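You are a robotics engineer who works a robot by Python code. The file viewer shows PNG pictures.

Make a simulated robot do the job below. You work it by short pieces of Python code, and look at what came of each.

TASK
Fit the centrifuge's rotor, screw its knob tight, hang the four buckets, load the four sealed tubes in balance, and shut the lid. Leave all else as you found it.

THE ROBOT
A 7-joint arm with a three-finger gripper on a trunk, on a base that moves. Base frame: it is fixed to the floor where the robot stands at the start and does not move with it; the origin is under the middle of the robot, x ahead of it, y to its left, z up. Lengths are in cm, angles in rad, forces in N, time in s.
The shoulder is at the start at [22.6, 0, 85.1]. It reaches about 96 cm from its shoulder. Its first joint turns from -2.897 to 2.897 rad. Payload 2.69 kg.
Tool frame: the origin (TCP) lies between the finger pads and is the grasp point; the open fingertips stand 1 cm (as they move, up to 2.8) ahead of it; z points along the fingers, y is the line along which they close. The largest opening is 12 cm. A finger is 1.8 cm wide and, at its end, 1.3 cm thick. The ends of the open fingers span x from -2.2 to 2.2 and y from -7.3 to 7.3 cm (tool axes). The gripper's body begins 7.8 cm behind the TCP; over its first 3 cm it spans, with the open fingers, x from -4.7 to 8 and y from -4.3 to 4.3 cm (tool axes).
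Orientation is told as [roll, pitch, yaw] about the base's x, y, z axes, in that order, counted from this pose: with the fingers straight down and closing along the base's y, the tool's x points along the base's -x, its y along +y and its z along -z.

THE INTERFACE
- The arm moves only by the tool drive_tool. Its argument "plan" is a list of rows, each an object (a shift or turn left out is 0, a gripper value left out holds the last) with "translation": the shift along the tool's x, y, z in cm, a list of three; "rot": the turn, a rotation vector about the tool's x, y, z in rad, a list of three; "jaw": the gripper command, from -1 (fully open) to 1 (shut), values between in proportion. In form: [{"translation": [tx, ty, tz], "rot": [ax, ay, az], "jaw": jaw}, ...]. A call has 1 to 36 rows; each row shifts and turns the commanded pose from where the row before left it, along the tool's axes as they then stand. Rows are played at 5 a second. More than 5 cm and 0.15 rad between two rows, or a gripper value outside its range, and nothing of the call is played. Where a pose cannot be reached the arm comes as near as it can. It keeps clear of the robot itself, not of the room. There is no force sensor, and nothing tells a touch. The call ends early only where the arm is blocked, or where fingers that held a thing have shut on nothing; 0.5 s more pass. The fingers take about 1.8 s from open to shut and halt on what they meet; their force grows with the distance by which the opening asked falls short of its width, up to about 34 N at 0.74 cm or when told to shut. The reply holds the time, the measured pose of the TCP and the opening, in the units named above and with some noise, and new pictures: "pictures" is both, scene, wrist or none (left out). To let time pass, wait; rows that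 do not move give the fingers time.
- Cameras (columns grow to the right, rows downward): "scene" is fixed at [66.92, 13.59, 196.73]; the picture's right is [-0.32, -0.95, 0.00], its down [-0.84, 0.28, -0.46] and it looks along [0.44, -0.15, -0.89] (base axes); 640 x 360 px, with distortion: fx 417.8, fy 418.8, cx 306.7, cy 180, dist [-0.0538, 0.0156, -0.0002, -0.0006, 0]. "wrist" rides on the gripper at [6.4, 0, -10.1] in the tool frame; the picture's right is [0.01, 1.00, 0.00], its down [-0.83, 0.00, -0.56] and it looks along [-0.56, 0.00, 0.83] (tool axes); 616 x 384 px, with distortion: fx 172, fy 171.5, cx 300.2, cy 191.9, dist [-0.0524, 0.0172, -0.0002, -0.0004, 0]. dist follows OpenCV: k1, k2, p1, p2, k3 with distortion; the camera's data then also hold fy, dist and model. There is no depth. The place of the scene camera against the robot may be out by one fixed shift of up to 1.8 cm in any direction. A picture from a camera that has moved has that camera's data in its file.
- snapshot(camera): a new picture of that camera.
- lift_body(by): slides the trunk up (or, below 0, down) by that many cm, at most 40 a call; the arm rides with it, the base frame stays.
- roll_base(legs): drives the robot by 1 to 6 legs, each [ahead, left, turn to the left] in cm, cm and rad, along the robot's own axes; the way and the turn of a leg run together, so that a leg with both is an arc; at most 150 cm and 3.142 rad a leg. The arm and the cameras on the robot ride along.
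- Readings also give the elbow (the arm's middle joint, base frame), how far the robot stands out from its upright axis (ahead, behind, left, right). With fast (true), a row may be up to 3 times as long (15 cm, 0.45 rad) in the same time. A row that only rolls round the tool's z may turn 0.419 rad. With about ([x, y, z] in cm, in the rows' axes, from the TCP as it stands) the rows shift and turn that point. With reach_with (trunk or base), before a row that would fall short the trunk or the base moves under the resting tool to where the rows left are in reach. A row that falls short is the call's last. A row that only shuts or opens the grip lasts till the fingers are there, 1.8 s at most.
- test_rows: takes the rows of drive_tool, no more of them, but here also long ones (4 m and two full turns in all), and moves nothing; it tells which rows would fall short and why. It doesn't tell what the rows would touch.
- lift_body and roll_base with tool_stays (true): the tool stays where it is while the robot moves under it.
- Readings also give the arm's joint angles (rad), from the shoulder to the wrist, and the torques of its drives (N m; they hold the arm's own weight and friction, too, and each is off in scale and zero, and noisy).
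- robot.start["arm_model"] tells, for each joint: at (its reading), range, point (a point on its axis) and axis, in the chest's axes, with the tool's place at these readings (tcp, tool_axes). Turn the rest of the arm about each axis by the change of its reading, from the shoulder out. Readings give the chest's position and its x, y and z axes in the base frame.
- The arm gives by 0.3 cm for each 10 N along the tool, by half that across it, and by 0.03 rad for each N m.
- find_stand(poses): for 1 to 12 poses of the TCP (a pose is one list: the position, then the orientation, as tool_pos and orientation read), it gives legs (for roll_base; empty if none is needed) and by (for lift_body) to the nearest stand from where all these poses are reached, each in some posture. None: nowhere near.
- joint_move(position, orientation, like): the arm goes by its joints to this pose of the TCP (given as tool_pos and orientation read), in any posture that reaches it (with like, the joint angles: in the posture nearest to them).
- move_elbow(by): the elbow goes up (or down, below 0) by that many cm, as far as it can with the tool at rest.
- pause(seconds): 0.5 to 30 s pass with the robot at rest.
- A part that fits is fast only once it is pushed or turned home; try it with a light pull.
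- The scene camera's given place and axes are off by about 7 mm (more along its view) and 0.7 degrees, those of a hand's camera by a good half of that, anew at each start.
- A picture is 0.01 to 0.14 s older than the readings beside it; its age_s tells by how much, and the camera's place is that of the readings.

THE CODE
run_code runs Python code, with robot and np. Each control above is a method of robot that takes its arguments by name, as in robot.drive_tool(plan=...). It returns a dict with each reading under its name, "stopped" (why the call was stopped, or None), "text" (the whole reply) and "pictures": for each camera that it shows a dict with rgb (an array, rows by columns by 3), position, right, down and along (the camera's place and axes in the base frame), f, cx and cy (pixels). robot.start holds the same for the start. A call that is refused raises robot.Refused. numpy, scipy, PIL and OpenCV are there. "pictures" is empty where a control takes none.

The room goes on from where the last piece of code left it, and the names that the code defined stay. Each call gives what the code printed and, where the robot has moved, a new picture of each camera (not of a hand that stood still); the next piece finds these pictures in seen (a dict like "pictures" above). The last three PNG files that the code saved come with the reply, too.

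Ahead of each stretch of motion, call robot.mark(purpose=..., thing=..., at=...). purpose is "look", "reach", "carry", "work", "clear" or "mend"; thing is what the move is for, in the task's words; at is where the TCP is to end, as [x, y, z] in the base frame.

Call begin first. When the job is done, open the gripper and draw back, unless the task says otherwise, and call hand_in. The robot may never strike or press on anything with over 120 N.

Request:
begin()

```text
The code runs in /workdir/runs/start0.
clock: 0.0
tool_pos: [54.64, 17.64, 99.96]
orientation: [0.0, 0.0, 0.0]
gripper_width: 11.99
joint angles: [0.576, 2.136, -0.946, 1.691, -0.859, 2.011, -1.674]
joint torques: [0.08, 10.98, 7.32, -4.62, 0.09, -0.14, -0.01]
elbow: [48.82, -13.48, 106.29]
trunk travel left (down, up): [-42.8, 18.5]
robot x, y, heading: [0.37, 0.29, 0.0]
stands out: [59.3, 30.6, 30.6, 30.6]
chest position: [12.66, 0.02, 85.16]
chest axes: [[1.0, 0.0, 0.0], [0.0, 1.0, 0.0], [0.0, 0.0, 1.0]]
at 0 s; pictures: scene, wrist
```

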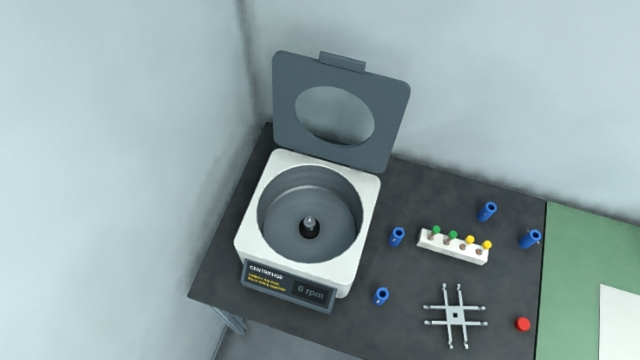

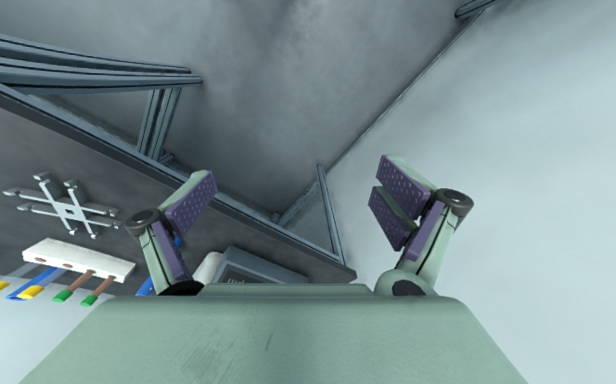

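```python
import cv2, json
from PIL import Image
S=robot.start
for k,v in S.items():
    if k not in('pictures',): print(k, v)
for c,p in S['pictures'].items():
    print(c,{k:v for k,v in p.items() if k!='rgb'})
def crop(p,x0,y0,x1,y1,s,name):
    im=p['rgb'] if isinstance(p,dict) else p
    c=im[y0:y1,x0:x1]
    c=cv2.resize(c,None,fx=s,fy=s,interpolation=cv2.INTER_CUBIC)
    Image.fromarray(c).save(name)
sc=S['pictures']['scene']
crop(sc,360,180,560,360,6,'a.png')
crop(sc,210,140,400,330,6,'b.png')
crop(S['pictures']['wrist'],0,150,200,330,6,'c.png')
```

```text
stopped None
text clock: 0.0
tool_pos: [54.64, 17.64, 99.96]
orientation: [0.0, 0.0, 0.0]
gripper_width: 11.99
joint angles: [0.576, 2.136, -0.946, 1.691, -0.859, 2.011, -1.674]
joint torques: [0.08, 10.98, 7.32, -4.62, 0.09, -0.14, -0.01]
elbow: [48.82, -13.48, 106.29]
trunk travel left (down, up): [-42.8, 18.5]
robot x, y, heading: [0.37, 0.29, 0.0]
stands out: [59.3, 30.6, 30.6, 30.6]
chest position: [12.66, 0.02, 85.16]
chest axes: [[1.0, 0.0, 0.0], [0.0, 1.0, 0.0], [0.0, 0.0, 1.0]]
clock 0.0
tool_pos [54.64, 17.64, 99.96]
orientation [0.0, 0.0, 0.0]
gripper_width 11.99
joint angles [0.576, 2.136, -0.946, 1.691, -0.859, 2.011, -1.674]
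joint torques [0.08, 10.98, 7.32, -4.62, 0.09, -0.14, -0.01]
elbow [48.82, -13.48, 106.29]
trunk travel left (down, up) [-42.8, 18.5]
robot x, y, heading [0.37, 0.29, 0.0]
stands out [59.3, 30.6, 30.6, 30.6]
chest position [12.66, 0.02, 85.16]
chest axes [[1.0, 0.0, 0.0], [0.0, 1.0, 0.0], [0.0, 0.0, 1.0]]
arm_model {'at': [0.57578, 2.13646, -0.94632, 1.6907, -0.85923, 2.00992, -1.6729], 'range': [[-2.86234, 2.86234], [-1.15192, 2.16421], [-2.56563, 2.56563], [0.03491, 2.56563], [-2.86234, 2.86234], [-2.00713, 2.00713], [-3.00197, 3.00197]], 'point': [[10.0, 0.0, 10.0], [10.0, 0.0, 0.0], [17.65, -4.97, 5.79], [36.12, -13.55, 21.04], [39.75, -4.43, 28.03], [42.02, 17.6, 38.46], [42.03, 17.61, 31.46]], 'axis': [[0.0, 0.0, -1.0], [-0.5446, -0.8387, 0.0], [0.7081, -0.4597, 0.536], [-0.6831, -0.2536, 0.6849], [0.0929, 0.9, 0.4259], [-0.9947, 0.1029, -0.0004], [0.0005, 0.0008, -1.0]], 'slides': [False, False, False, False, False, False, False], 'tcp': [42.03, 17.62, 14.92], 'tool_axes': [[-1.0, 0.001, -0.0005], [0.001, 1.0, 0.0008], [0.0005, 0.0008, -1.0]]}
scene {'position': array([ 66.92,  13.59, 196.73]), 'right': array([-0.3173, -0.9483,  0.    ]), 'down': array([-0.8419,  0.2817, -0.4602]), 'along': array([ 0.4364, -0.146 , -0.8878]), 'f': 417.8, 'cx': 306.7, 'cy': 180.0, 'fy': 418.8, 'dist': array([-0.0538,  0.0156, -0.0002, -0.0006,  0.    ]), 'model': 'radial', 'age_s': 0.036}
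wrist {'position': array([ 48.17,  17.62, 110.17]), 'right': array([-0.0025,  1.    ,  0.0013]), 'down': array([0.8301, 0.0014, 0.5575]), 'along': array([ 0.5575,  0.0025, -0.8302]), 'f': 172.0, 'cx': 300.2, 'cy': 191.9, 'fy': 171.5, 'dist': array([-0.0524,  0.0172, -0.0002, -0.0004,  0.    ]), 'model': 'radial', 'age_s': 0.041}
at 0 s; pictures: a.png, b.png, c.png
```

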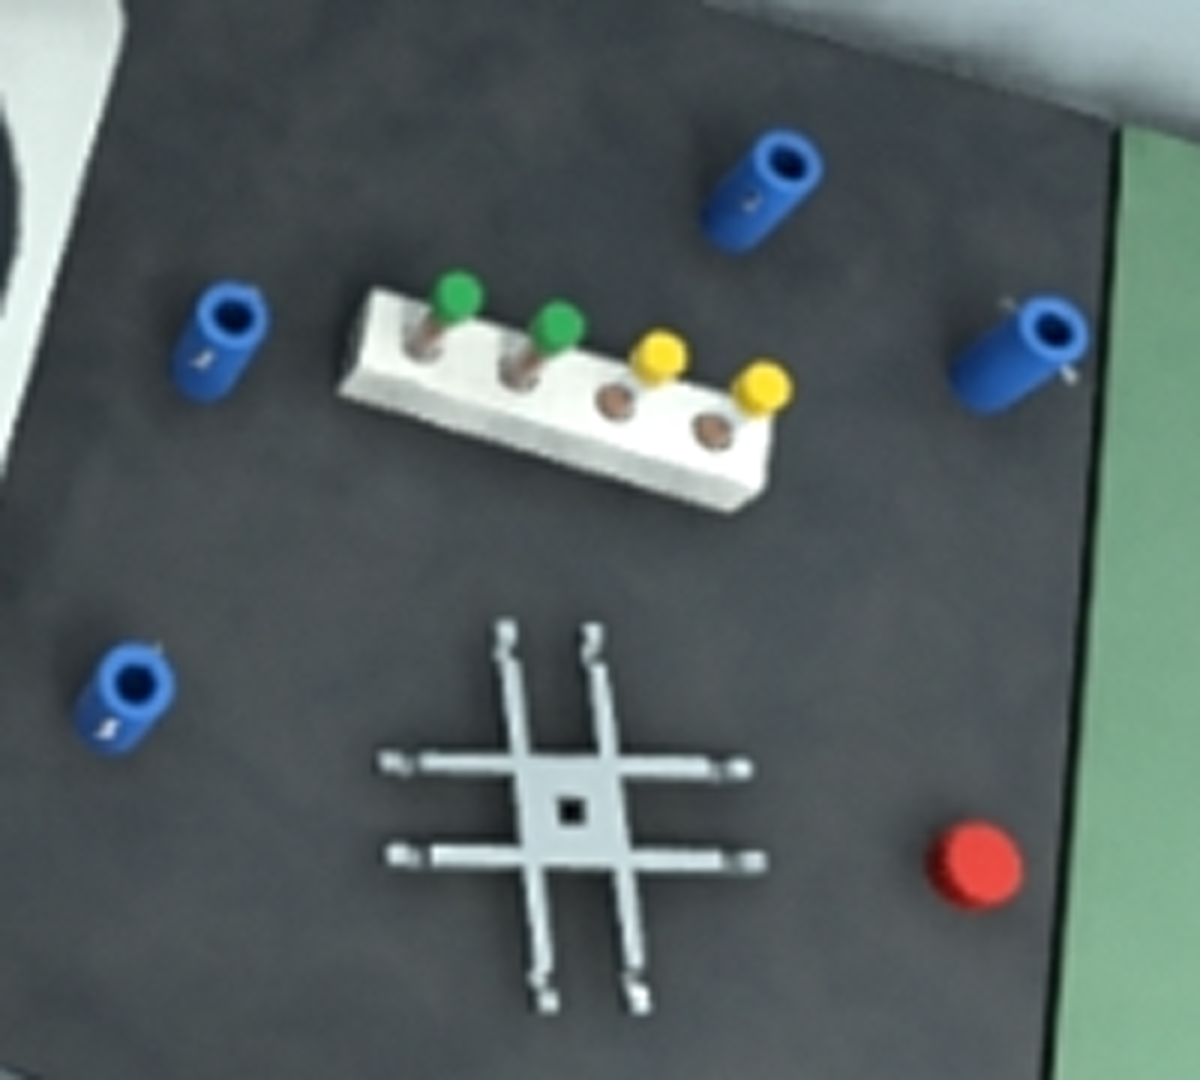

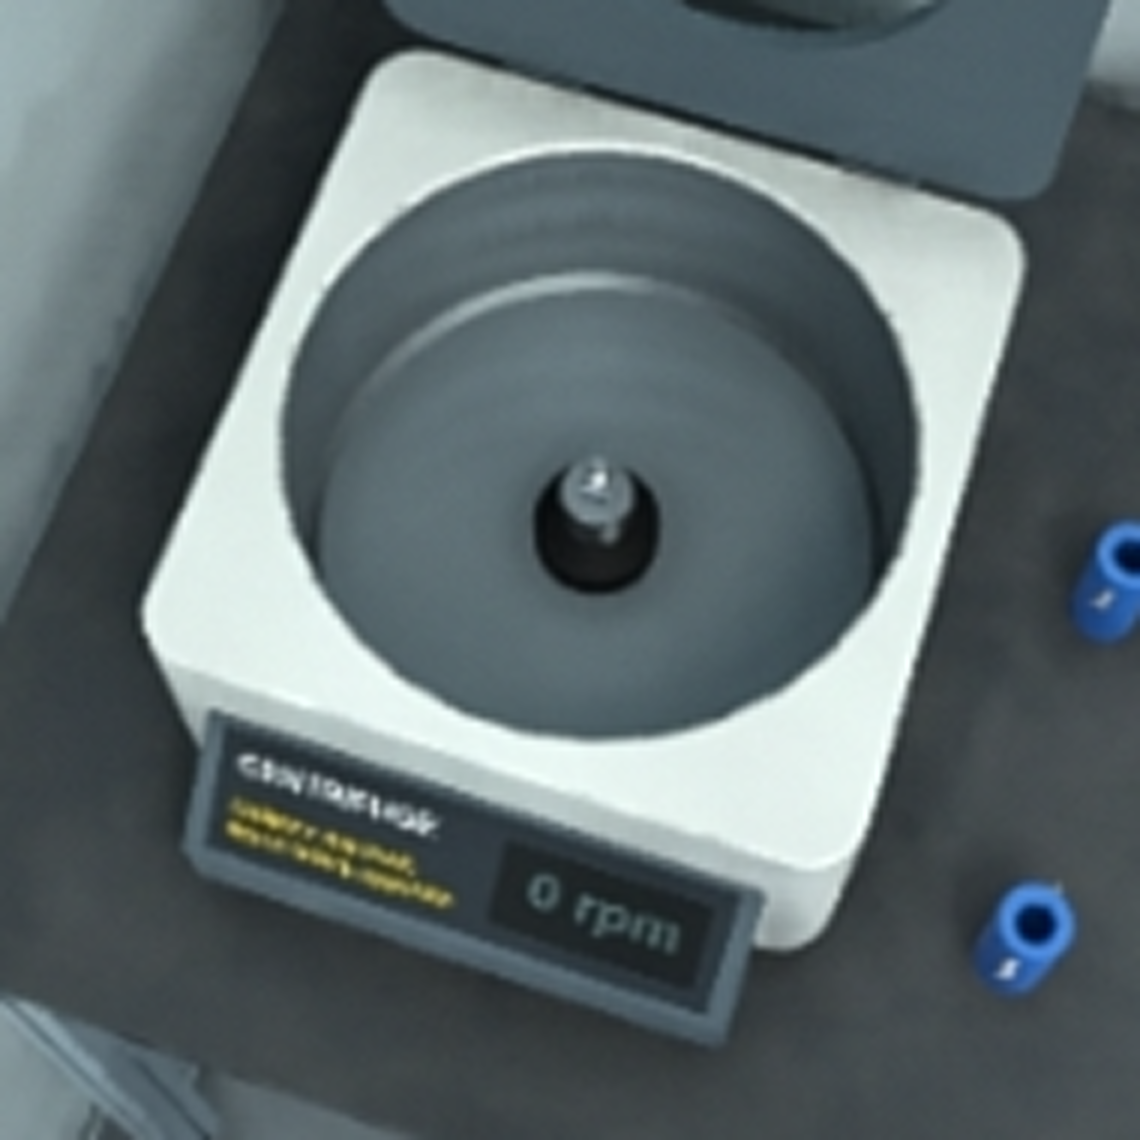

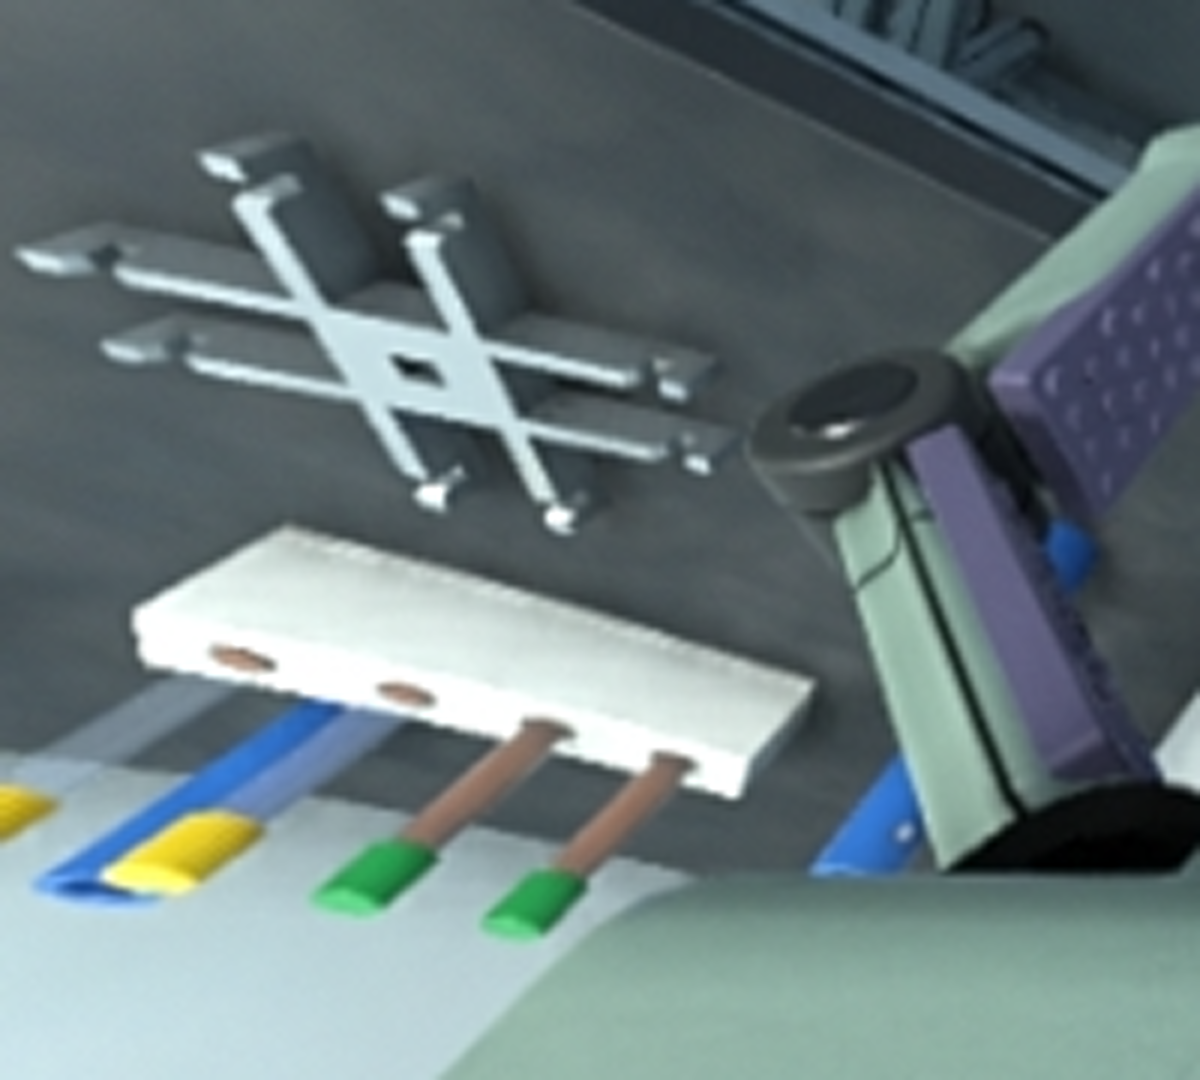

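```python
from scipy.spatial.transform import Rotation as Rot
from scipy.optimize import least_squares
def KD(p):
    return np.array([[p['f'],0,p['cx']],[0,p['fy'],p['cy']],[0,0,1.]]),np.array(p['dist'],float)
def CR(p): return np.array([p['right'],p['down'],p['along']],float).T
def ray(p,u,v):
    K,D=KD(p)
    n=cv2.undistortPointsIter(np.array([[[u,v]]],float),K,D,None,None,(3,100,1e-9))[0,0]
    d=CR(p)@np.array([n[0],n[1],1]);return np.array(p['position'],float),d/np.linalg.norm(d)
def onz(p,u,v,z):
    o,d=ray(p,u,v);return o+d*(z-o[2])/d[2]
def proj(p,P):
    P=np.atleast_2d(np.array(P,float));K,D=KD(p)
    c=(P-np.array(p['position']))@CR(p)
    return cv2.projectPoints(c,np.zeros(3),np.zeros(3),K,D)[0][:,0]
def tri(obs):
    A=np.zeros((3,3));b=np.zeros(3);rs=[ray(*o) for o in obs]
    for o,d in rs:
        M=np.eye(3)-np.outer(d,d);A+=M;b+=M@o
    P=np.linalg.solve(A,b)
    return P.round(2),[round(float(np.linalg.norm(np.cross(P-o,d))),2) for o,d in rs]
def avg(cam,n=8):
    ps=[robot.snapshot(camera=cam)['pictures'][cam] for _ in range(n)]
    p=dict(ps[0]);p['rgb']=np.mean([q['rgb'].astype(float) for q in ps],0).round().astype(np.uint8)
    for k in('position','right','down','along'): p[k]=np.mean([q[k] for q in ps],0)
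    return p
sc0=avg('scene',10);w0=avg('wrist',10)
def cp(x0,y0,s,u,v): return (x0+(u+.5)/s-.5,y0+(v+.5)/s-.5)
A=lambda u,v:(sc0,)+cp(360,180,6,u,v)
C=lambda u,v:(w0,)+cp(0,150,6,u,v)
print('rotor',tri([A(571,811),C(418,370)]))
print('g1',tri([A(460,293),C(515,923)]))
print('g2',tri([A(560,323),C(348,898)]))
print('y1',tri([A(662,352),C(148,877)]))
print('rack bl',tri([A(338,392),C(815,682)]))
print('rack br',tri([A(732,514),C(287,525)]))
print('rot tips',tri([A(548,1000),C(400,202)]),tri([A(641,1000),C(218,163)]),tri([A(506,630),C(560,520)]),tri([A(593,633),C(432,495)]))
crop(sc0,290,200,330,250,20,'a.png')
crop(sc0,235,255,345,315,10,'b.png')
crop(sc0,250,30,430,190,6,'c.png')
print(robot.snapshot(camera='scene')['text'])
```

```text
rotor (array([ 71.51, -29.82,  83.66]), [0.78, 0.78])
g1 (array([ 92.93, -32.53,  92.07]), [0.87, 0.87])
g2 (array([ 90.12, -36.1 ,  92.16]), [0.91, 0.91])
y1 (array([ 87.36, -39.71,  92.28]), [0.93, 0.93])
rack bl (array([ 92.84, -29.2 ,  81.8 ]), [0.95, 0.95])
rack br (array([ 81.26, -44.06,  82.  ]), [0.8, 0.8])
rot tips (array([ 64.76, -25.23,  83.62]), [0.77, 0.77]) (array([ 63.41, -28.96,  83.69]), [0.77, 0.77]) (array([ 79.67, -30.97,  83.29]), [0.87, 0.87]) (array([ 78.19, -34.66,  83.33]), [0.89, 0.89])
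taken
at 0 s; pictures: a.png, b.png, c.png
```

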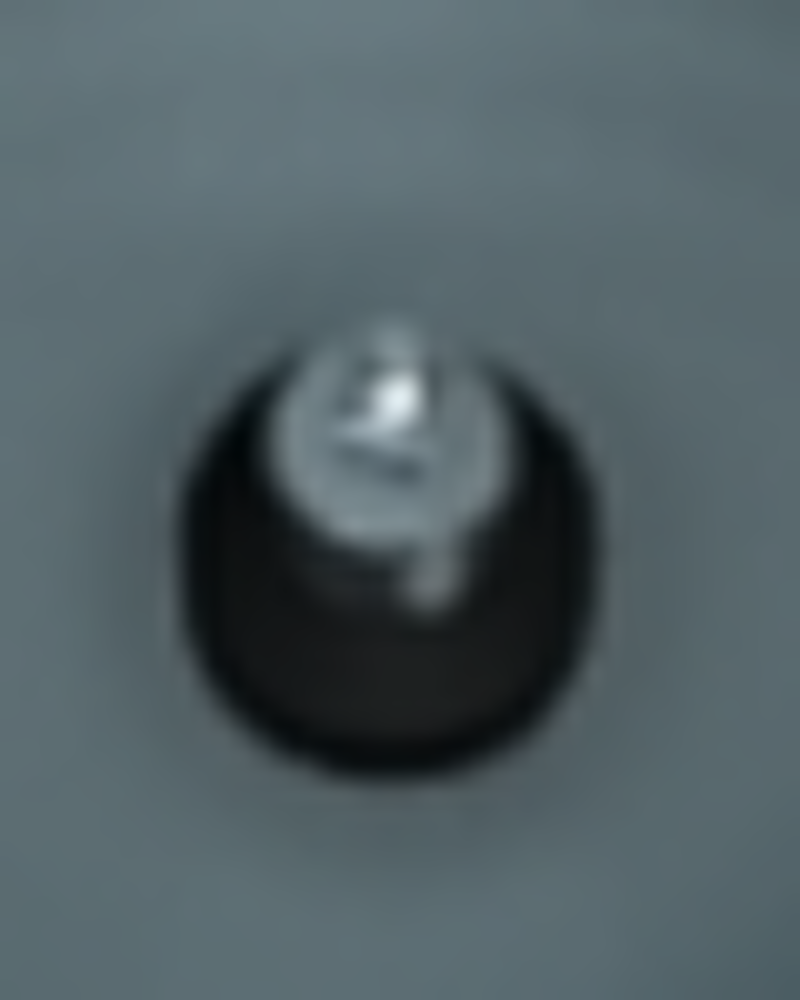

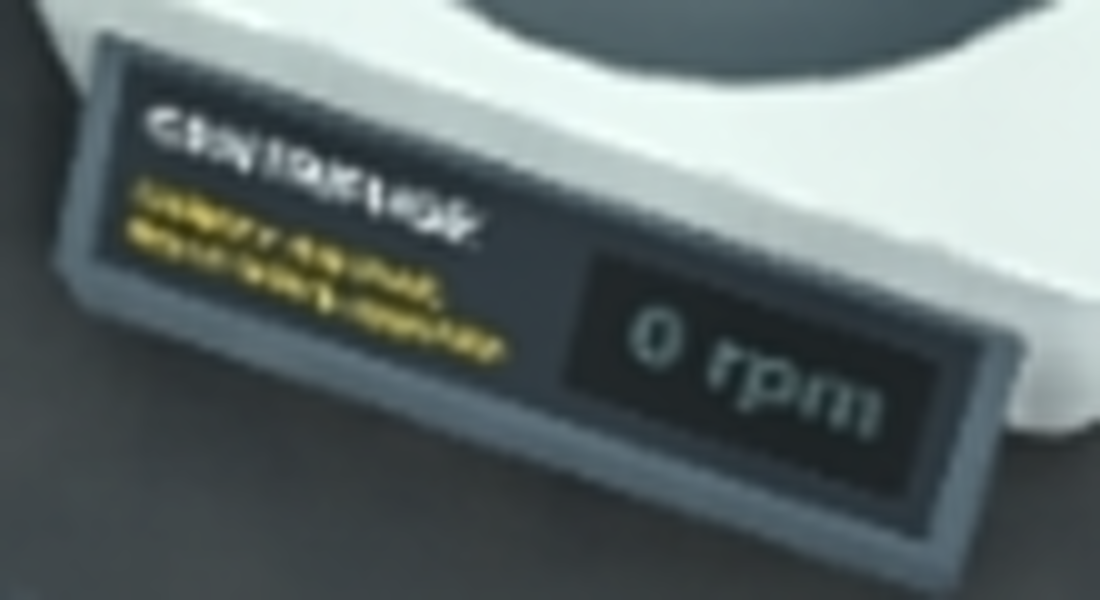

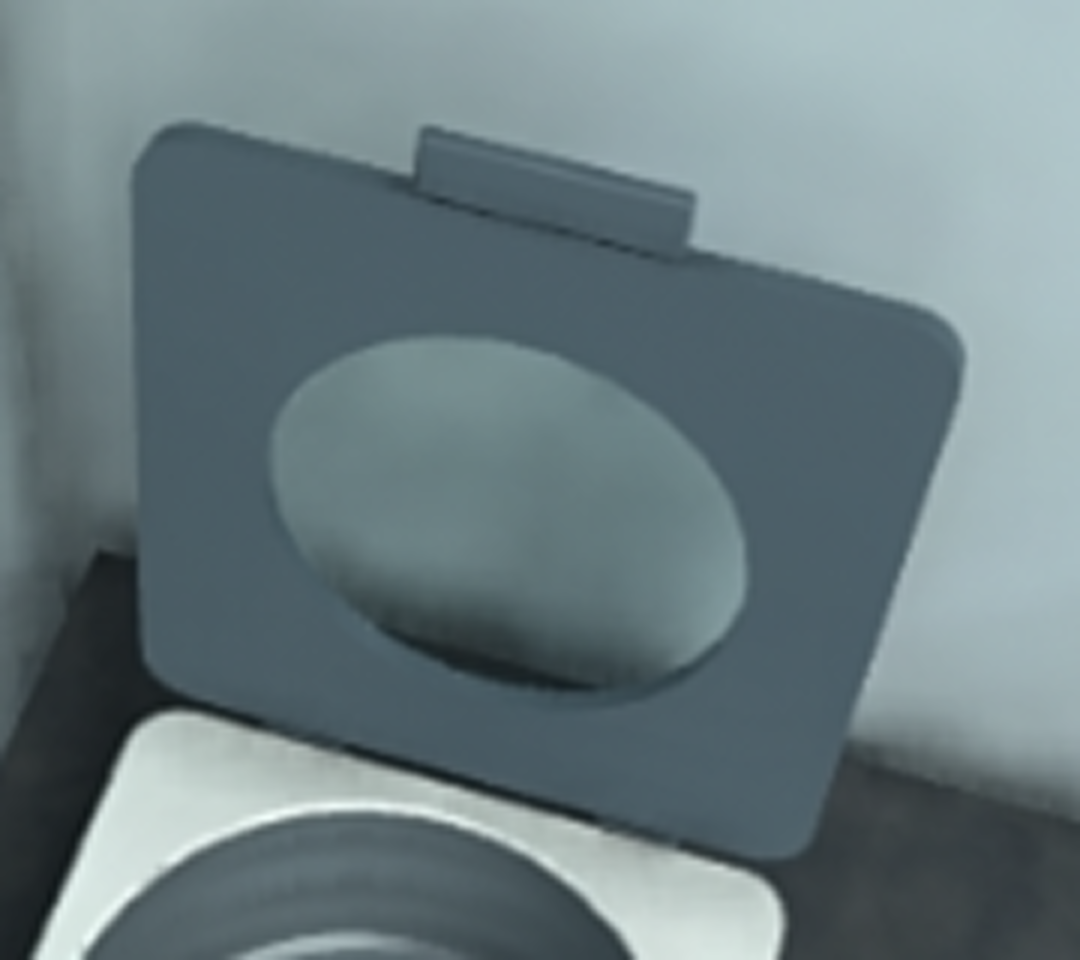

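```python
def ortho(p,z,xr,yr,s,name=None,grid=10):
    xs=np.arange(xr[1],xr[0],-1/s);ys=np.arange(yr[1],yr[0],-1/s)
    X,Y=np.meshgrid(xs,ys,indexing='ij')
    P=np.stack([X.ravel(),Y.ravel(),np.full(X.size,z)],1)
    c=(P-np.array(p['position']))@CR(p);n=c[:,:2]/np.maximum(c[:,2:],1e-3)
    k1,k2,p1,p2,_=p['dist'];r2=(n**2).sum(1);f=1+k1*r2+k2*r2*r2
    u=(n[:,0]*f+2*p1*n[:,0]*n[:,1]+p2*(r2+2*n[:,0]**2))*p['f']+p['cx']
    v=(n[:,1]*f+p1*(r2+2*n[:,1]**2)+2*p2*n[:,0]*n[:,1])*p['fy']+p['cy']
    im=cv2.remap(p['rgb'],u.reshape(X.shape).astype(np.float32),v.reshape(X.shape).astype(np.float32),cv2.INTER_CUBIC)
    if grid:
        ov=im.copy()
        for x in np.arange(np.ceil(xr[0]/grid)*grid,xr[1],grid):
            r=int(round((xr[1]-x)*s));cv2.line(ov,(0,r),(im.shape[1],r),(255,255,0),1);
        for y in np.arange(np.ceil(yr[0]/grid)*grid,yr[1],grid):
            r=int(round((yr[1]-y)*s));cv2.line(ov,(r,0),(r,im.shape[0]),(255,255,0),1)
        im=cv2.addWeighted(im,.75,ov,.25,0)
        for x in np.arange(np.ceil(xr[0]/grid)*grid,xr[1],grid): cv2.putText(im,'%g'%x,(2,int((xr[1]-x)*s)),0,.4,(255,255,0),1)
        for y in np.arange(np.ceil(yr[0]/grid)*grid,yr[1],grid): cv2.putText(im,'%g'%y,(int((yr[1]-y)*s),12),0,.4,(255,255,0),1)
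    if name: Image.fromarray(im).save(name)
    return im
ortho(sc0,81.5,(40,160),(-80,60),8,'a.png')
for n,(u,v) in dict(tFL=(187,296),tF=(360,359),tBL=(266,122),tBR=(546,201),tR=(535,359),knob=(523,325),b1=(379,300),b2=(394,241),b3=(482,216),b4=(524,243)).items(): print(n,onz(sc0,u,v,81.5).round(1))
for z in (92,95,98):
  print(z,[onz(sc0,u,v,z).round(1) for u,v in [(233,243),(352,287),(383,176),(275,146),(310,214)]])
```

```text
tFL [100.1  37.   81.5]
tF [70.3 -2.  81.5]
tBL [148.6   0.6  81.5]
tBR [ 93.3 -73.   81.5]
tR [ 55.3 -45.   81.5]
knob [ 63.8 -46.5  81.5]
b1 [ 82.5 -12.4  81.5]
b2 [ 96.7 -23.1  81.5]
b3 [ 95.3 -51.4  81.5]
b4 [ 83.8 -59.1  81.5]
92 [array([106.9,  20.6,  92. ]), array([86.3, -4.8, 92. ]), array([112.7, -24.6,  92. ]), array([132.1,   1.7,  92. ]), array([108.3,  -1.2,  92. ])]
95 [array([105.8,  20.4,  95. ]), array([85.7, -4.3, 95. ]), array([111.4, -23.5,  95. ]), array([130.2,   2. ,  95. ]), array([107.1,  -0.8,  95. ])]
98 [array([104.6,  20.2,  98. ]), array([85.2, -3.8, 98. ]), array([110.1, -22.4,  98. ]), array([128.3,   2.3,  98. ]), array([105.9,  -0.3,  98. ])]
at 0 s; pictures: a.png
```

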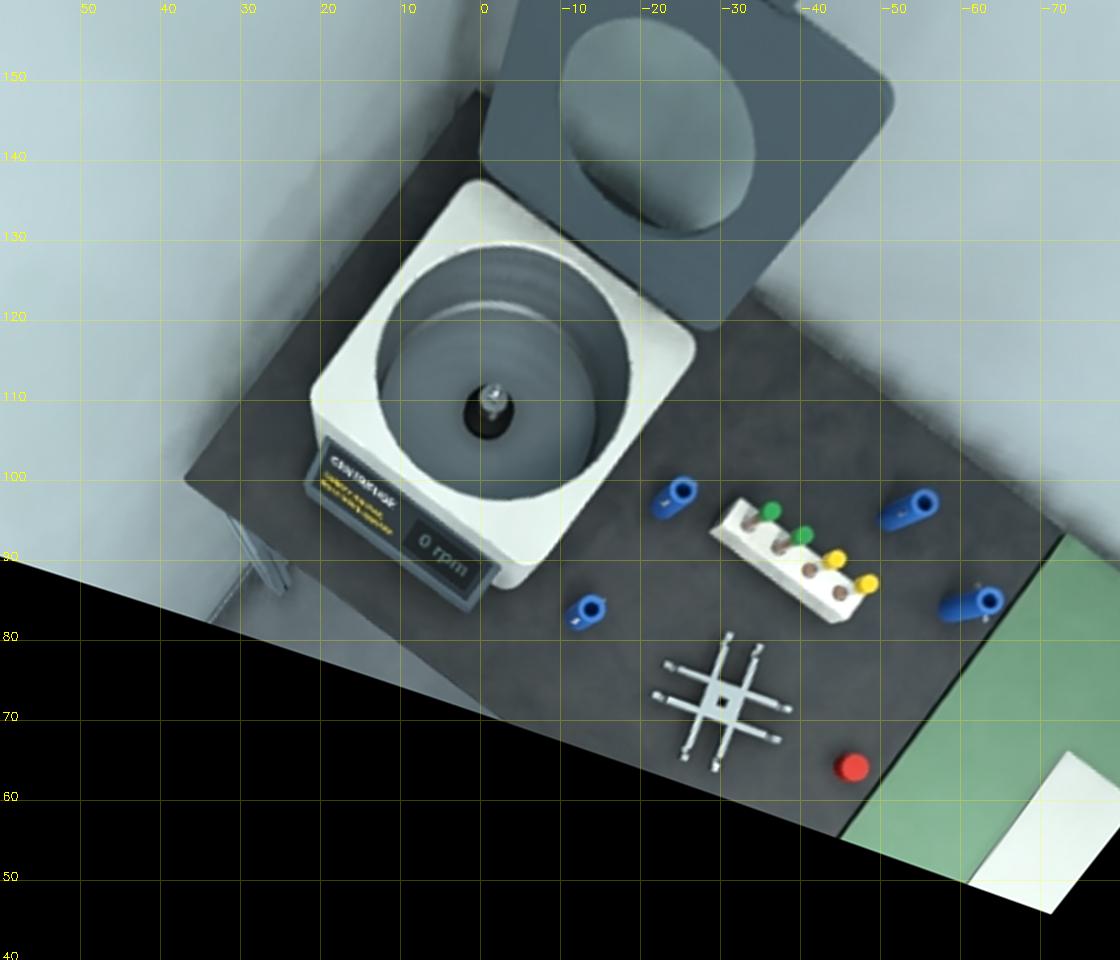

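```python
robot.mark(purpose='reach',thing='rotor',at=[75,-31,84])
r=robot.lift_body(by=17);print(r['text'])
r=robot.roll_base(legs=[[35.0,21.5,-0.644]]);print(r['text'])
w1=avg('wrist',8);sc1=avg('scene',4)
crop(w1,0,0,616,384,2,'a.png')
```

```text
clock: 2.7
tool_pos: [54.62, 17.6, 116.9]
orientation: [0.0, 0.0, 0.0]
gripper_width: 11.99
joint angles: [0.576, 2.138, -0.946, 1.691, -0.859, 2.009, -1.674]
joint torques: [-0.38, 11.45, 7.6, -5.04, 0.16, -0.02, -0.05]
elbow: [48.88, -13.59, 123.21]
trunk travel left (down, up): [-59.8, 1.5]
robot x, y, heading: [0.37, 0.29, 0.0]
stands out: [59.3, 30.6, 30.6, 30.6]
chest position: [12.62, 0.01, 102.03]
chest axes: [[1.0, 0.0, 0.0], [0.0, 1.0, 0.0], [0.0, 0.0, 1.0]]
clock: 5.5
tool_pos: [92.75, -10.33, 117.04]
orientation: [0.001, -0.001, -0.657]
gripper_width: 11.99
joint angles: [0.576, 2.138, -0.946, 1.689, -0.857, 2.011, -1.674]
joint torques: [-0.06, 11.54, 7.12, -4.95, 0.13, -0.05, -0.02]
elbow: [69.2, -31.22, 123.07]
trunk travel left (down, up): [-59.7, 1.6]
robot x, y, heading: [38.8, 8.82, -0.657]
stands out: [59.3, 30.6, 30.6, 30.6]
chest position: [48.68, 1.39, 102.0]
chest axes: [[0.7933, -0.6088, -0.0002], [0.6088, 0.7933, 0.0001], [0.0001, -0.0002, 1.0]]
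at 5 s; pictures: scene, wrist, a.png
```

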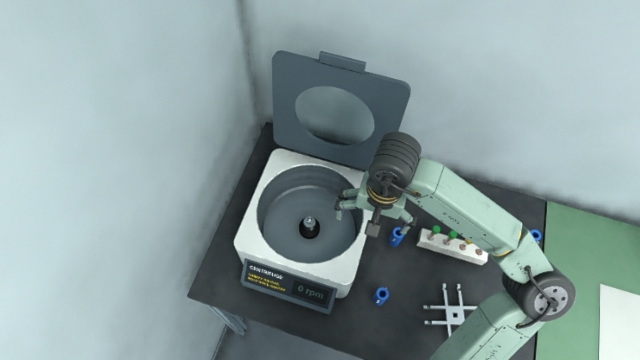

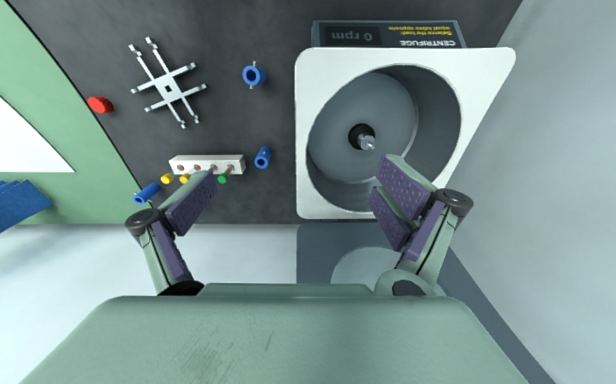

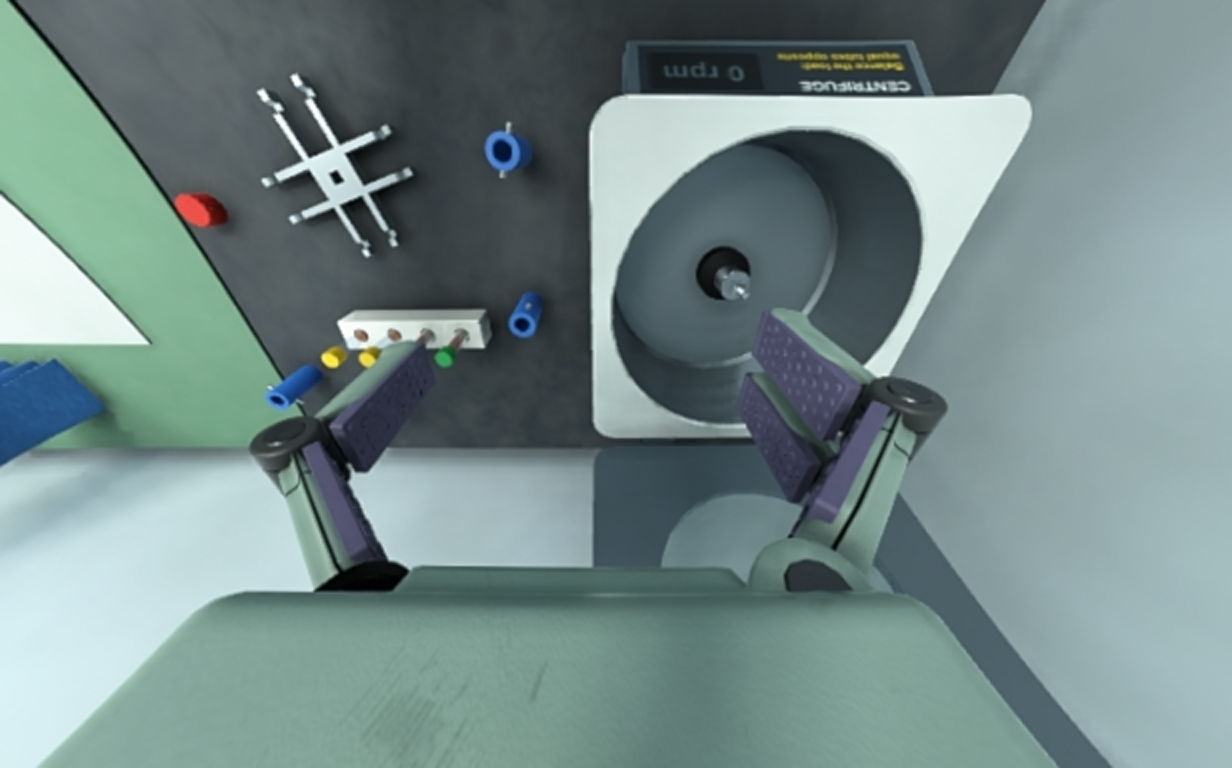

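```python
crop(w1,80,25,220,140,8,'a.png')
crop(w1,340,115,385,160,20,'b.png')
crop(w1,125,50,285,215,7,'c.png')
print({k:v for k,v in w1.items() if k!='rgb'})
print(robot.snapshot(camera='wrist').keys())
print([robot.snapshot(camera='wrist')['pictures']['wrist']['position'] for _ in range(4)])
```

```text
{'position': array([ 87.47,  -6.16, 127.21]), 'right': array([0.6058, 0.7956, 0.0016]), 'down': array([ 0.6604, -0.5039,  0.5567]), 'along': array([ 0.4437, -0.3362, -0.8307]), 'f': 172.0, 'cx': 300.2, 'cy': 191.9, 'fy': 171.5, 'dist': array([-0.0524,  0.0172, -0.0002, -0.0004,  0.    ]), 'model': 'radial', 'age_s': 0.029}
dict_keys(['stopped', 'text', 'taken', 'pictures'])
[array([ 87.47,  -6.16, 127.21]), array([ 87.47,  -6.16, 127.21]), array([ 87.47,  -6.16, 127.21]), array([ 87.47,  -6.16, 127.21])]
at 5 s; pictures: a.png, b.png, c.png
```

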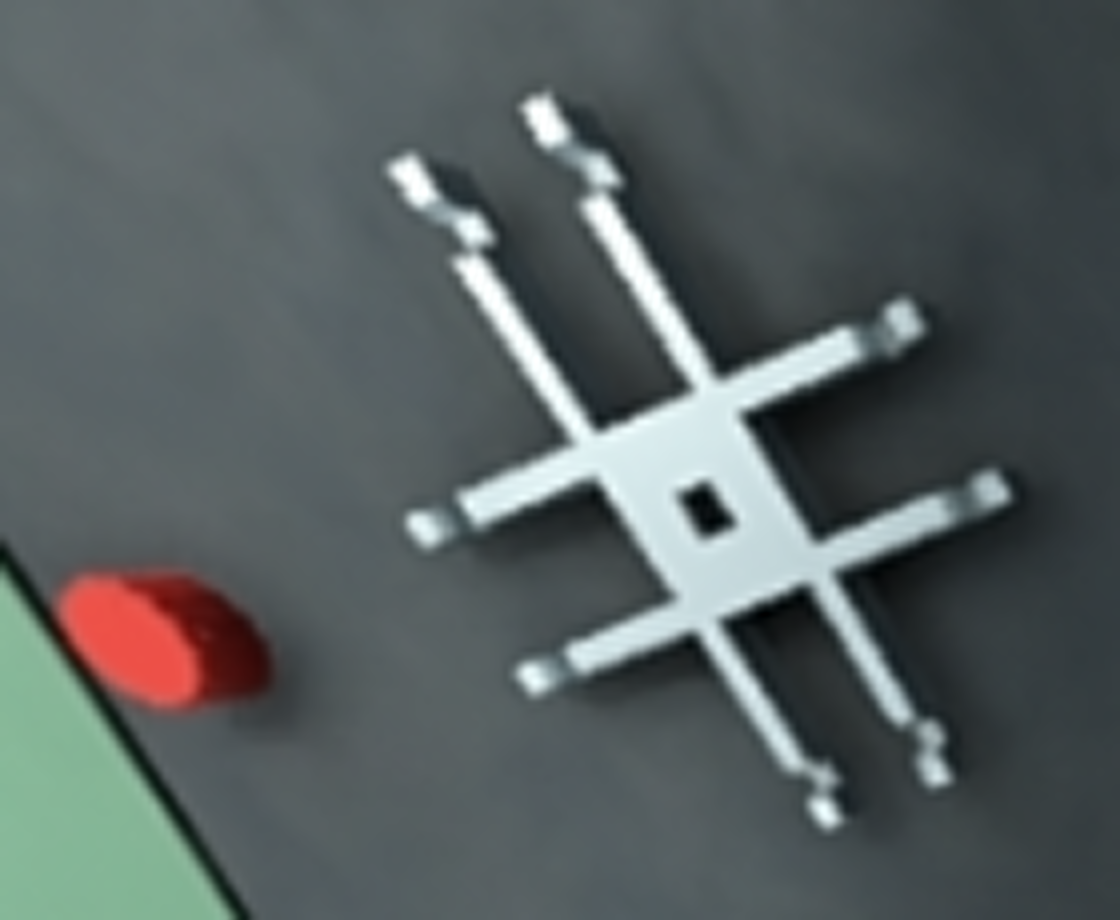

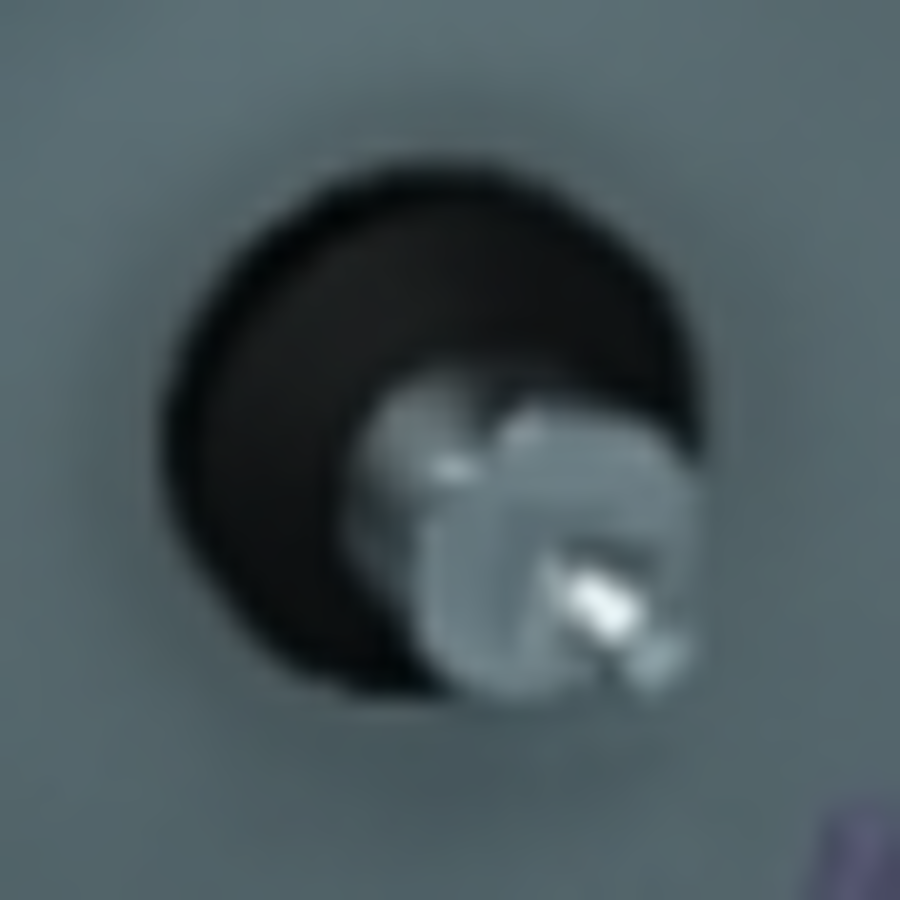

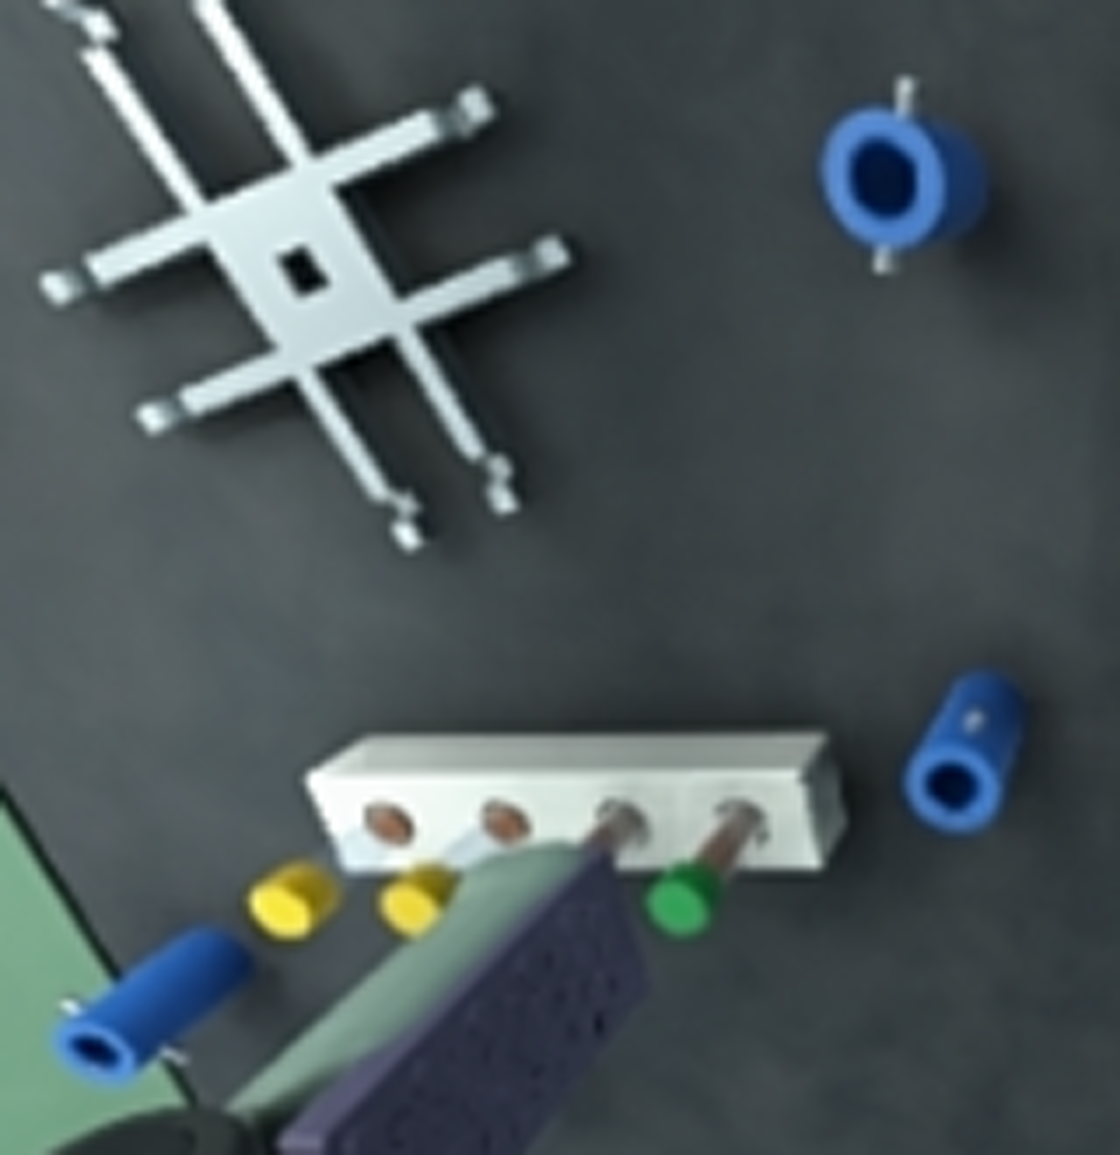

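```python
V={'sc':sc0,'w0':w0,'w1':w1}
OBS={}
def ob(view,x0,y0,s,sig=0.4,**pts):
    for n,(u,v) in pts.items(): OBS[(view,n)]=(cp(x0,y0,s,u,v),sig)
ob('sc',360,180,6,hole=(571,811),g1=(460,293),g2=(560,323),y1=(662,352),y2=(766,386),rbl=(338,392),rbr=(732,514),
   nL=(548,1000),nR=(641,1000),fL=(506,630),fR=(593,633),lN=(397,854),lF=(388,762),rN=(757,861),rF=(743,769),b1=(135,682),b2=(233,316),b3=(788,163),b4=(1052,328),knob=(982,863))
ob('w0',0,150,6,sig=.6,hole=(418,370),g1=(515,923),g2=(348,898),y1=(148,877),rbl=(815,682),rbr=(287,525),nL=(400,202),nR=(218,163),fL=(560,520),fR=(432,495),rN=(42,262),rF=(125,352),lN=(675,392),lF=(698,463))
ob('w1',80,25,8,hole=(706,510),nR=(408,175),nL=(542,115),rN=(425,528),rF=(535,677),lN=(905,317),lF=(992,487),fR=(825,810),fL=(934,770),knob=(128,642))
ob('w1',125,50,7,b1=(883,178),b2=(952,786),b4=(94,1047),y2=(280,908),g1=(679,908),rbl=(829,733),rbr=(364,735))
ob('w1',340,115,20,stud=(655,660),collar=(555,550))
ob('sc',290,200,20,stud=(395,345),collar=(390,440))
def corr(p,d):
    R=CR(p);U,_,Vt=np.linalg.svd(R);R=U@Vt
    q=dict(p);q['position']=np.array(p['position'])+R@d[:3];R2=R@Rot.from_rotvec(d[3:6]).as_matrix()
    q['right'],q['down'],q['along']=R2.T;return q
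DS=np.zeros(6);DW=np.zeros(6);PT={};DV={}
EXTRA=[]
def BA(show=True):
    global DS,DW,PT,DV,COV
    names=sorted({n for v,n in OBS if sum(1 for vv,nn in OBS if nn==n)>=2})
    wv=[v for v in V if v!='sc' and any(vv==v for vv,_ in OBS)]
    P0=[tri([(V[v],)+OBS[(v,n)][0] for v,nn in OBS if nn==n])[0] for n in names]
    x0=np.r_[DS,DW,np.zeros(6*len(wv)),np.ravel(P0)]
    per={v:[n for n in names if (v,n) in OBS] for v in ['sc']+wv}
    def f(x,det=False):
        ds,dw=x[:6],x[6:12];dv=x[12:12+6*len(wv)].reshape(-1,6);P=dict(zip(names,x[12+6*len(wv):].reshape(-1,3)))
        res=[ds/np.r_[1,1,1.3,[.009]*3],dw/np.r_[.25,.25,.35,[.005]*3],(dv/np.r_[[.04]*3,[.001]*3]).ravel()];D={}
        for v,ns in per.items():
            if not ns: continue
            c=corr(V[v],ds if v=='sc' else dw+dv[wv.index(v)])
            e=proj(c,[P[n] for n in ns])-np.array([OBS[(v,n)][0] for n in ns])
            res.append((e/np.array([OBS[(v,n)][1] for n in ns])[:,None]).ravel())
            for n,ee in zip(ns,e): D[(v,n)]=ee
        for g in EXTRA: res.append(np.ravel(g(P,dw)))
        return (D,P,dv) if det else np.concatenate(res)
    s=least_squares(f,x0,loss='soft_l1',f_scale=2,x_scale='jac')
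    DS,DW=s.x[:6],s.x[6:12];D,PT,dv=f(s.x,True);DV=dict(zip(wv,dv))
    COV=np.linalg.inv(s.jac.T@s.jac);sd=np.sqrt(np.diag(COV))
    print('DS',DS.round(4),'\nDW',DW.round(4),'\n sd',sd[6:12].round(4),'rms',np.sqrt(np.mean([e**2 for e in D.values()])).round(2))
    print('big',{k:e.round(1) for k,e in D.items() if np.hypot(*e)>2.2*OBS[k][1]})
    if show:
        for i,n in enumerate(names):
            if show is True or n in show: print(n,PT[n].round(2),sd[12+6*len(wv)+3*i:][:3].round(2))
np.set_printoptions(suppress=True,linewidth=160)
BA()
```

```text
DS [0.8161 0.7884 0.0794 0.0009 0.005  0.0051] 
DW [ 0.1697  0.0365 -0.0079 -0.0013  0.0018  0.0001] 
 sd [0.2485 0.2242 0.3172 0.0044 0.0045 0.0033] rms 0.17
big {}
b1 [ 81.66 -12.77  89.61] [0.31 0.26 0.57]
b2 [ 95.34 -23.59  89.4 ] [0.42 0.53 1.22]
b4 [ 82.29 -58.93  89.58] [0.34 0.38 0.59]
collar [105.57  -1.4   90.92] [0.47 0.32 0.72]
fL [ 79.09 -31.17  83.46] [0.32 0.24 0.48]
fR [ 77.65 -34.89  83.46] [0.31 0.24 0.49]
g1 [ 92.27 -32.69  92.25] [0.33 0.25 0.48]
g2 [ 89.44 -36.23  92.36] [0.34 0.26 0.49]
hole [ 71.03 -30.17  83.66] [0.3  0.22 0.46]
knob [ 62.94 -45.96  84.39] [0.31 0.26 0.55]
lF [ 75.64 -23.44  83.62] [0.31 0.23 0.45]
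lN [ 71.94 -21.98  83.72] [0.3  0.23 0.44]
nL [ 64.25 -25.5   83.67] [0.28 0.22 0.44]
nR [ 62.88 -29.21  83.75] [0.28 0.22 0.45]
rF [ 70.12 -38.28  83.58] [0.3  0.23 0.49]
rN [ 66.41 -36.86  83.66] [0.29 0.22 0.48]
rbl [ 92.18 -29.31  82.05] [0.36 0.27 0.52]
rbr [ 80.66 -44.3   82.04] [0.33 0.27 0.54]
stud [105.65  -1.47  94.05] [0.46 0.32 0.65]
y1 [ 86.7  -39.84  92.47] [0.33 0.27 0.49]
y2 [ 83.86 -43.4   92.52] [0.31 0.31 0.52]
at 5 s; pictures: none, as the robot has not moved
```

```python
from scipy.spatial.transform import Slerp
R0=np.diag([-1.,1,-1])
def RM(o): return Rot.from_euler('xyz',o).as_matrix()@R0
def RY(y): return RM([0,0,y])
def EU(R): return Rot.from_matrix(R@R0).as_euler('xyz')
def jw(w): return float(np.clip(1-w/6,-1,1))
def dirv(a): return np.array([np.cos(a),np.sin(a),0.])
LAST=r
def cur(): return np.array(LAST['tool_pos'],float),RM(LAST['orientation'])
def torows(poses,start=None):
    p,R=start or cur();rows=[]
    for q,Q,j in poses:
        row={'translation':[float(x) for x in R.T@(q-p)],'rot':[float(x) for x in Rot.from_matrix(R.T@Q).as_rotvec()]}
        if j is not None: row['jaw']=float(j)
        rows.append(row);p,R=q,Q
    return rows
def path(pts,yaw=None,w=None,step=4.5,rad=5,turn=(0,1),wat=0,ease=True,R1=None,rstep=.14):
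    """polyline with rounded corners; the turn is spread over the given share of the way"""
    p,R=cur();P=[p]+[np.array(q,float) for q in pts];D=[P[0]]
    for i in range(1,len(P)-1):
        a,b,c=P[i-1:i+2];la,lc=np.linalg.norm(a-b),np.linalg.norm(c-b)
        s=b+(a-b)/la*min(rad,la/2);e=b+(c-b)/lc*min(rad,lc/2)
        D+=[(1-t)**2*s+2*t*(1-t)*b+t*t*e for t in np.linspace(0,1,12)]
    D=np.array(D+[P[-1]]);L=np.r_[0,np.cumsum(np.linalg.norm(np.diff(D,axis=0),axis=1)+1e-9)];T=L[-1]
    o0=np.array(LAST['orientation'],float)
    o1=np.array([0,0,o0[2] if yaw is None else yaw]) if R1 is None else np.array(R1,float)
    s=np.linspace(0,1,601);fr=np.clip((s-turn[0])/(turn[1]-turn[0]),0,1);ang=np.linalg.norm(o1-o0)
    v=np.minimum(step,np.sqrt(0.5+3.5*np.minimum(s,1-s)*T)) if ease else np.full(601,step)
    c=np.r_[0,np.cumsum(np.maximum(np.diff(s)*T/v[1:],np.diff(fr)*ang/rstep))];n=max(1,int(np.ceil(c[-1])))
    out=[]
    for k in range(1,n+1):
        sk=np.interp(k/n*c[-1],c,s);q=np.array([np.interp(sk*T,L,D[:,i]) for i in range(3)])
        out.append((q,RM(o0+(o1-o0)*np.interp(sk,s,fr)),jw(w) if (w is not None and sk>=wat) else None))
    return out
def show(r):
    print('t',r['clock'],'pos',r['tool_pos'],'ori',r['orientation'],'w',r['gripper_width'],'stop',r['stopped'],'\n  q',r['joint angles'],'tq',r['joint torques'],'elb',r['elbow'])
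def play(poses,**k):
    global LAST
    rows=torows(poses)
    for i in range(0,len(rows),36):
        LAST=robot.drive_tool(plan=rows[i:i+36],**k)
        if LAST['stopped']: break
    show(LAST);print('  err',(np.array(LAST['tool_pos'])-poses[-1][0]).round(2),'rows',len(rows));return LAST
def go(pts,**k): return play(path(pts,**k))
def test(poses): print(robot.test_rows(plan=torows(poses))['text'])
def grip(w):
    global LAST
    LAST=robot.drive_tool(plan=[{'jaw':jw(w)}]);show(LAST)
TP={}
def view(n,k=6):
    V[n]=avg('wrist',k);TP[n]=cur()+(LAST['gripper_width'],);return V[n]
def cam(n): return corr(V[n],DS if n.startswith('sc') else DW+DV.get(n,0))
ya=-0.366;G=PT['hole']+4.8*dirv(ya)
ps=path([[G[0]+1,G[1]+1,101],[G[0],G[1],92]],yaw=ya,w=7.5)
test(ps)
play(ps);view('w2');crop(V['w2'],150,20,450,300,4,'a.png')
```

```text
every row is in reach
t 8.1 pos [75.35, -31.66, 91.99] ori [0.0, 0.002, -0.361] w 7.48 stop None 
  q [1.496, 1.735, -1.218, 2.313, -1.208, 1.714, -2.562] tq [-0.33, 12.2, 8.42, -2.66, 0.22, 0.07, -0.02] elb [40.22, -35.89, 109.09]
  err [-0.16  0.22 -0.01] rows 11
at 8 s; pictures: scene, wrist, a.png
```

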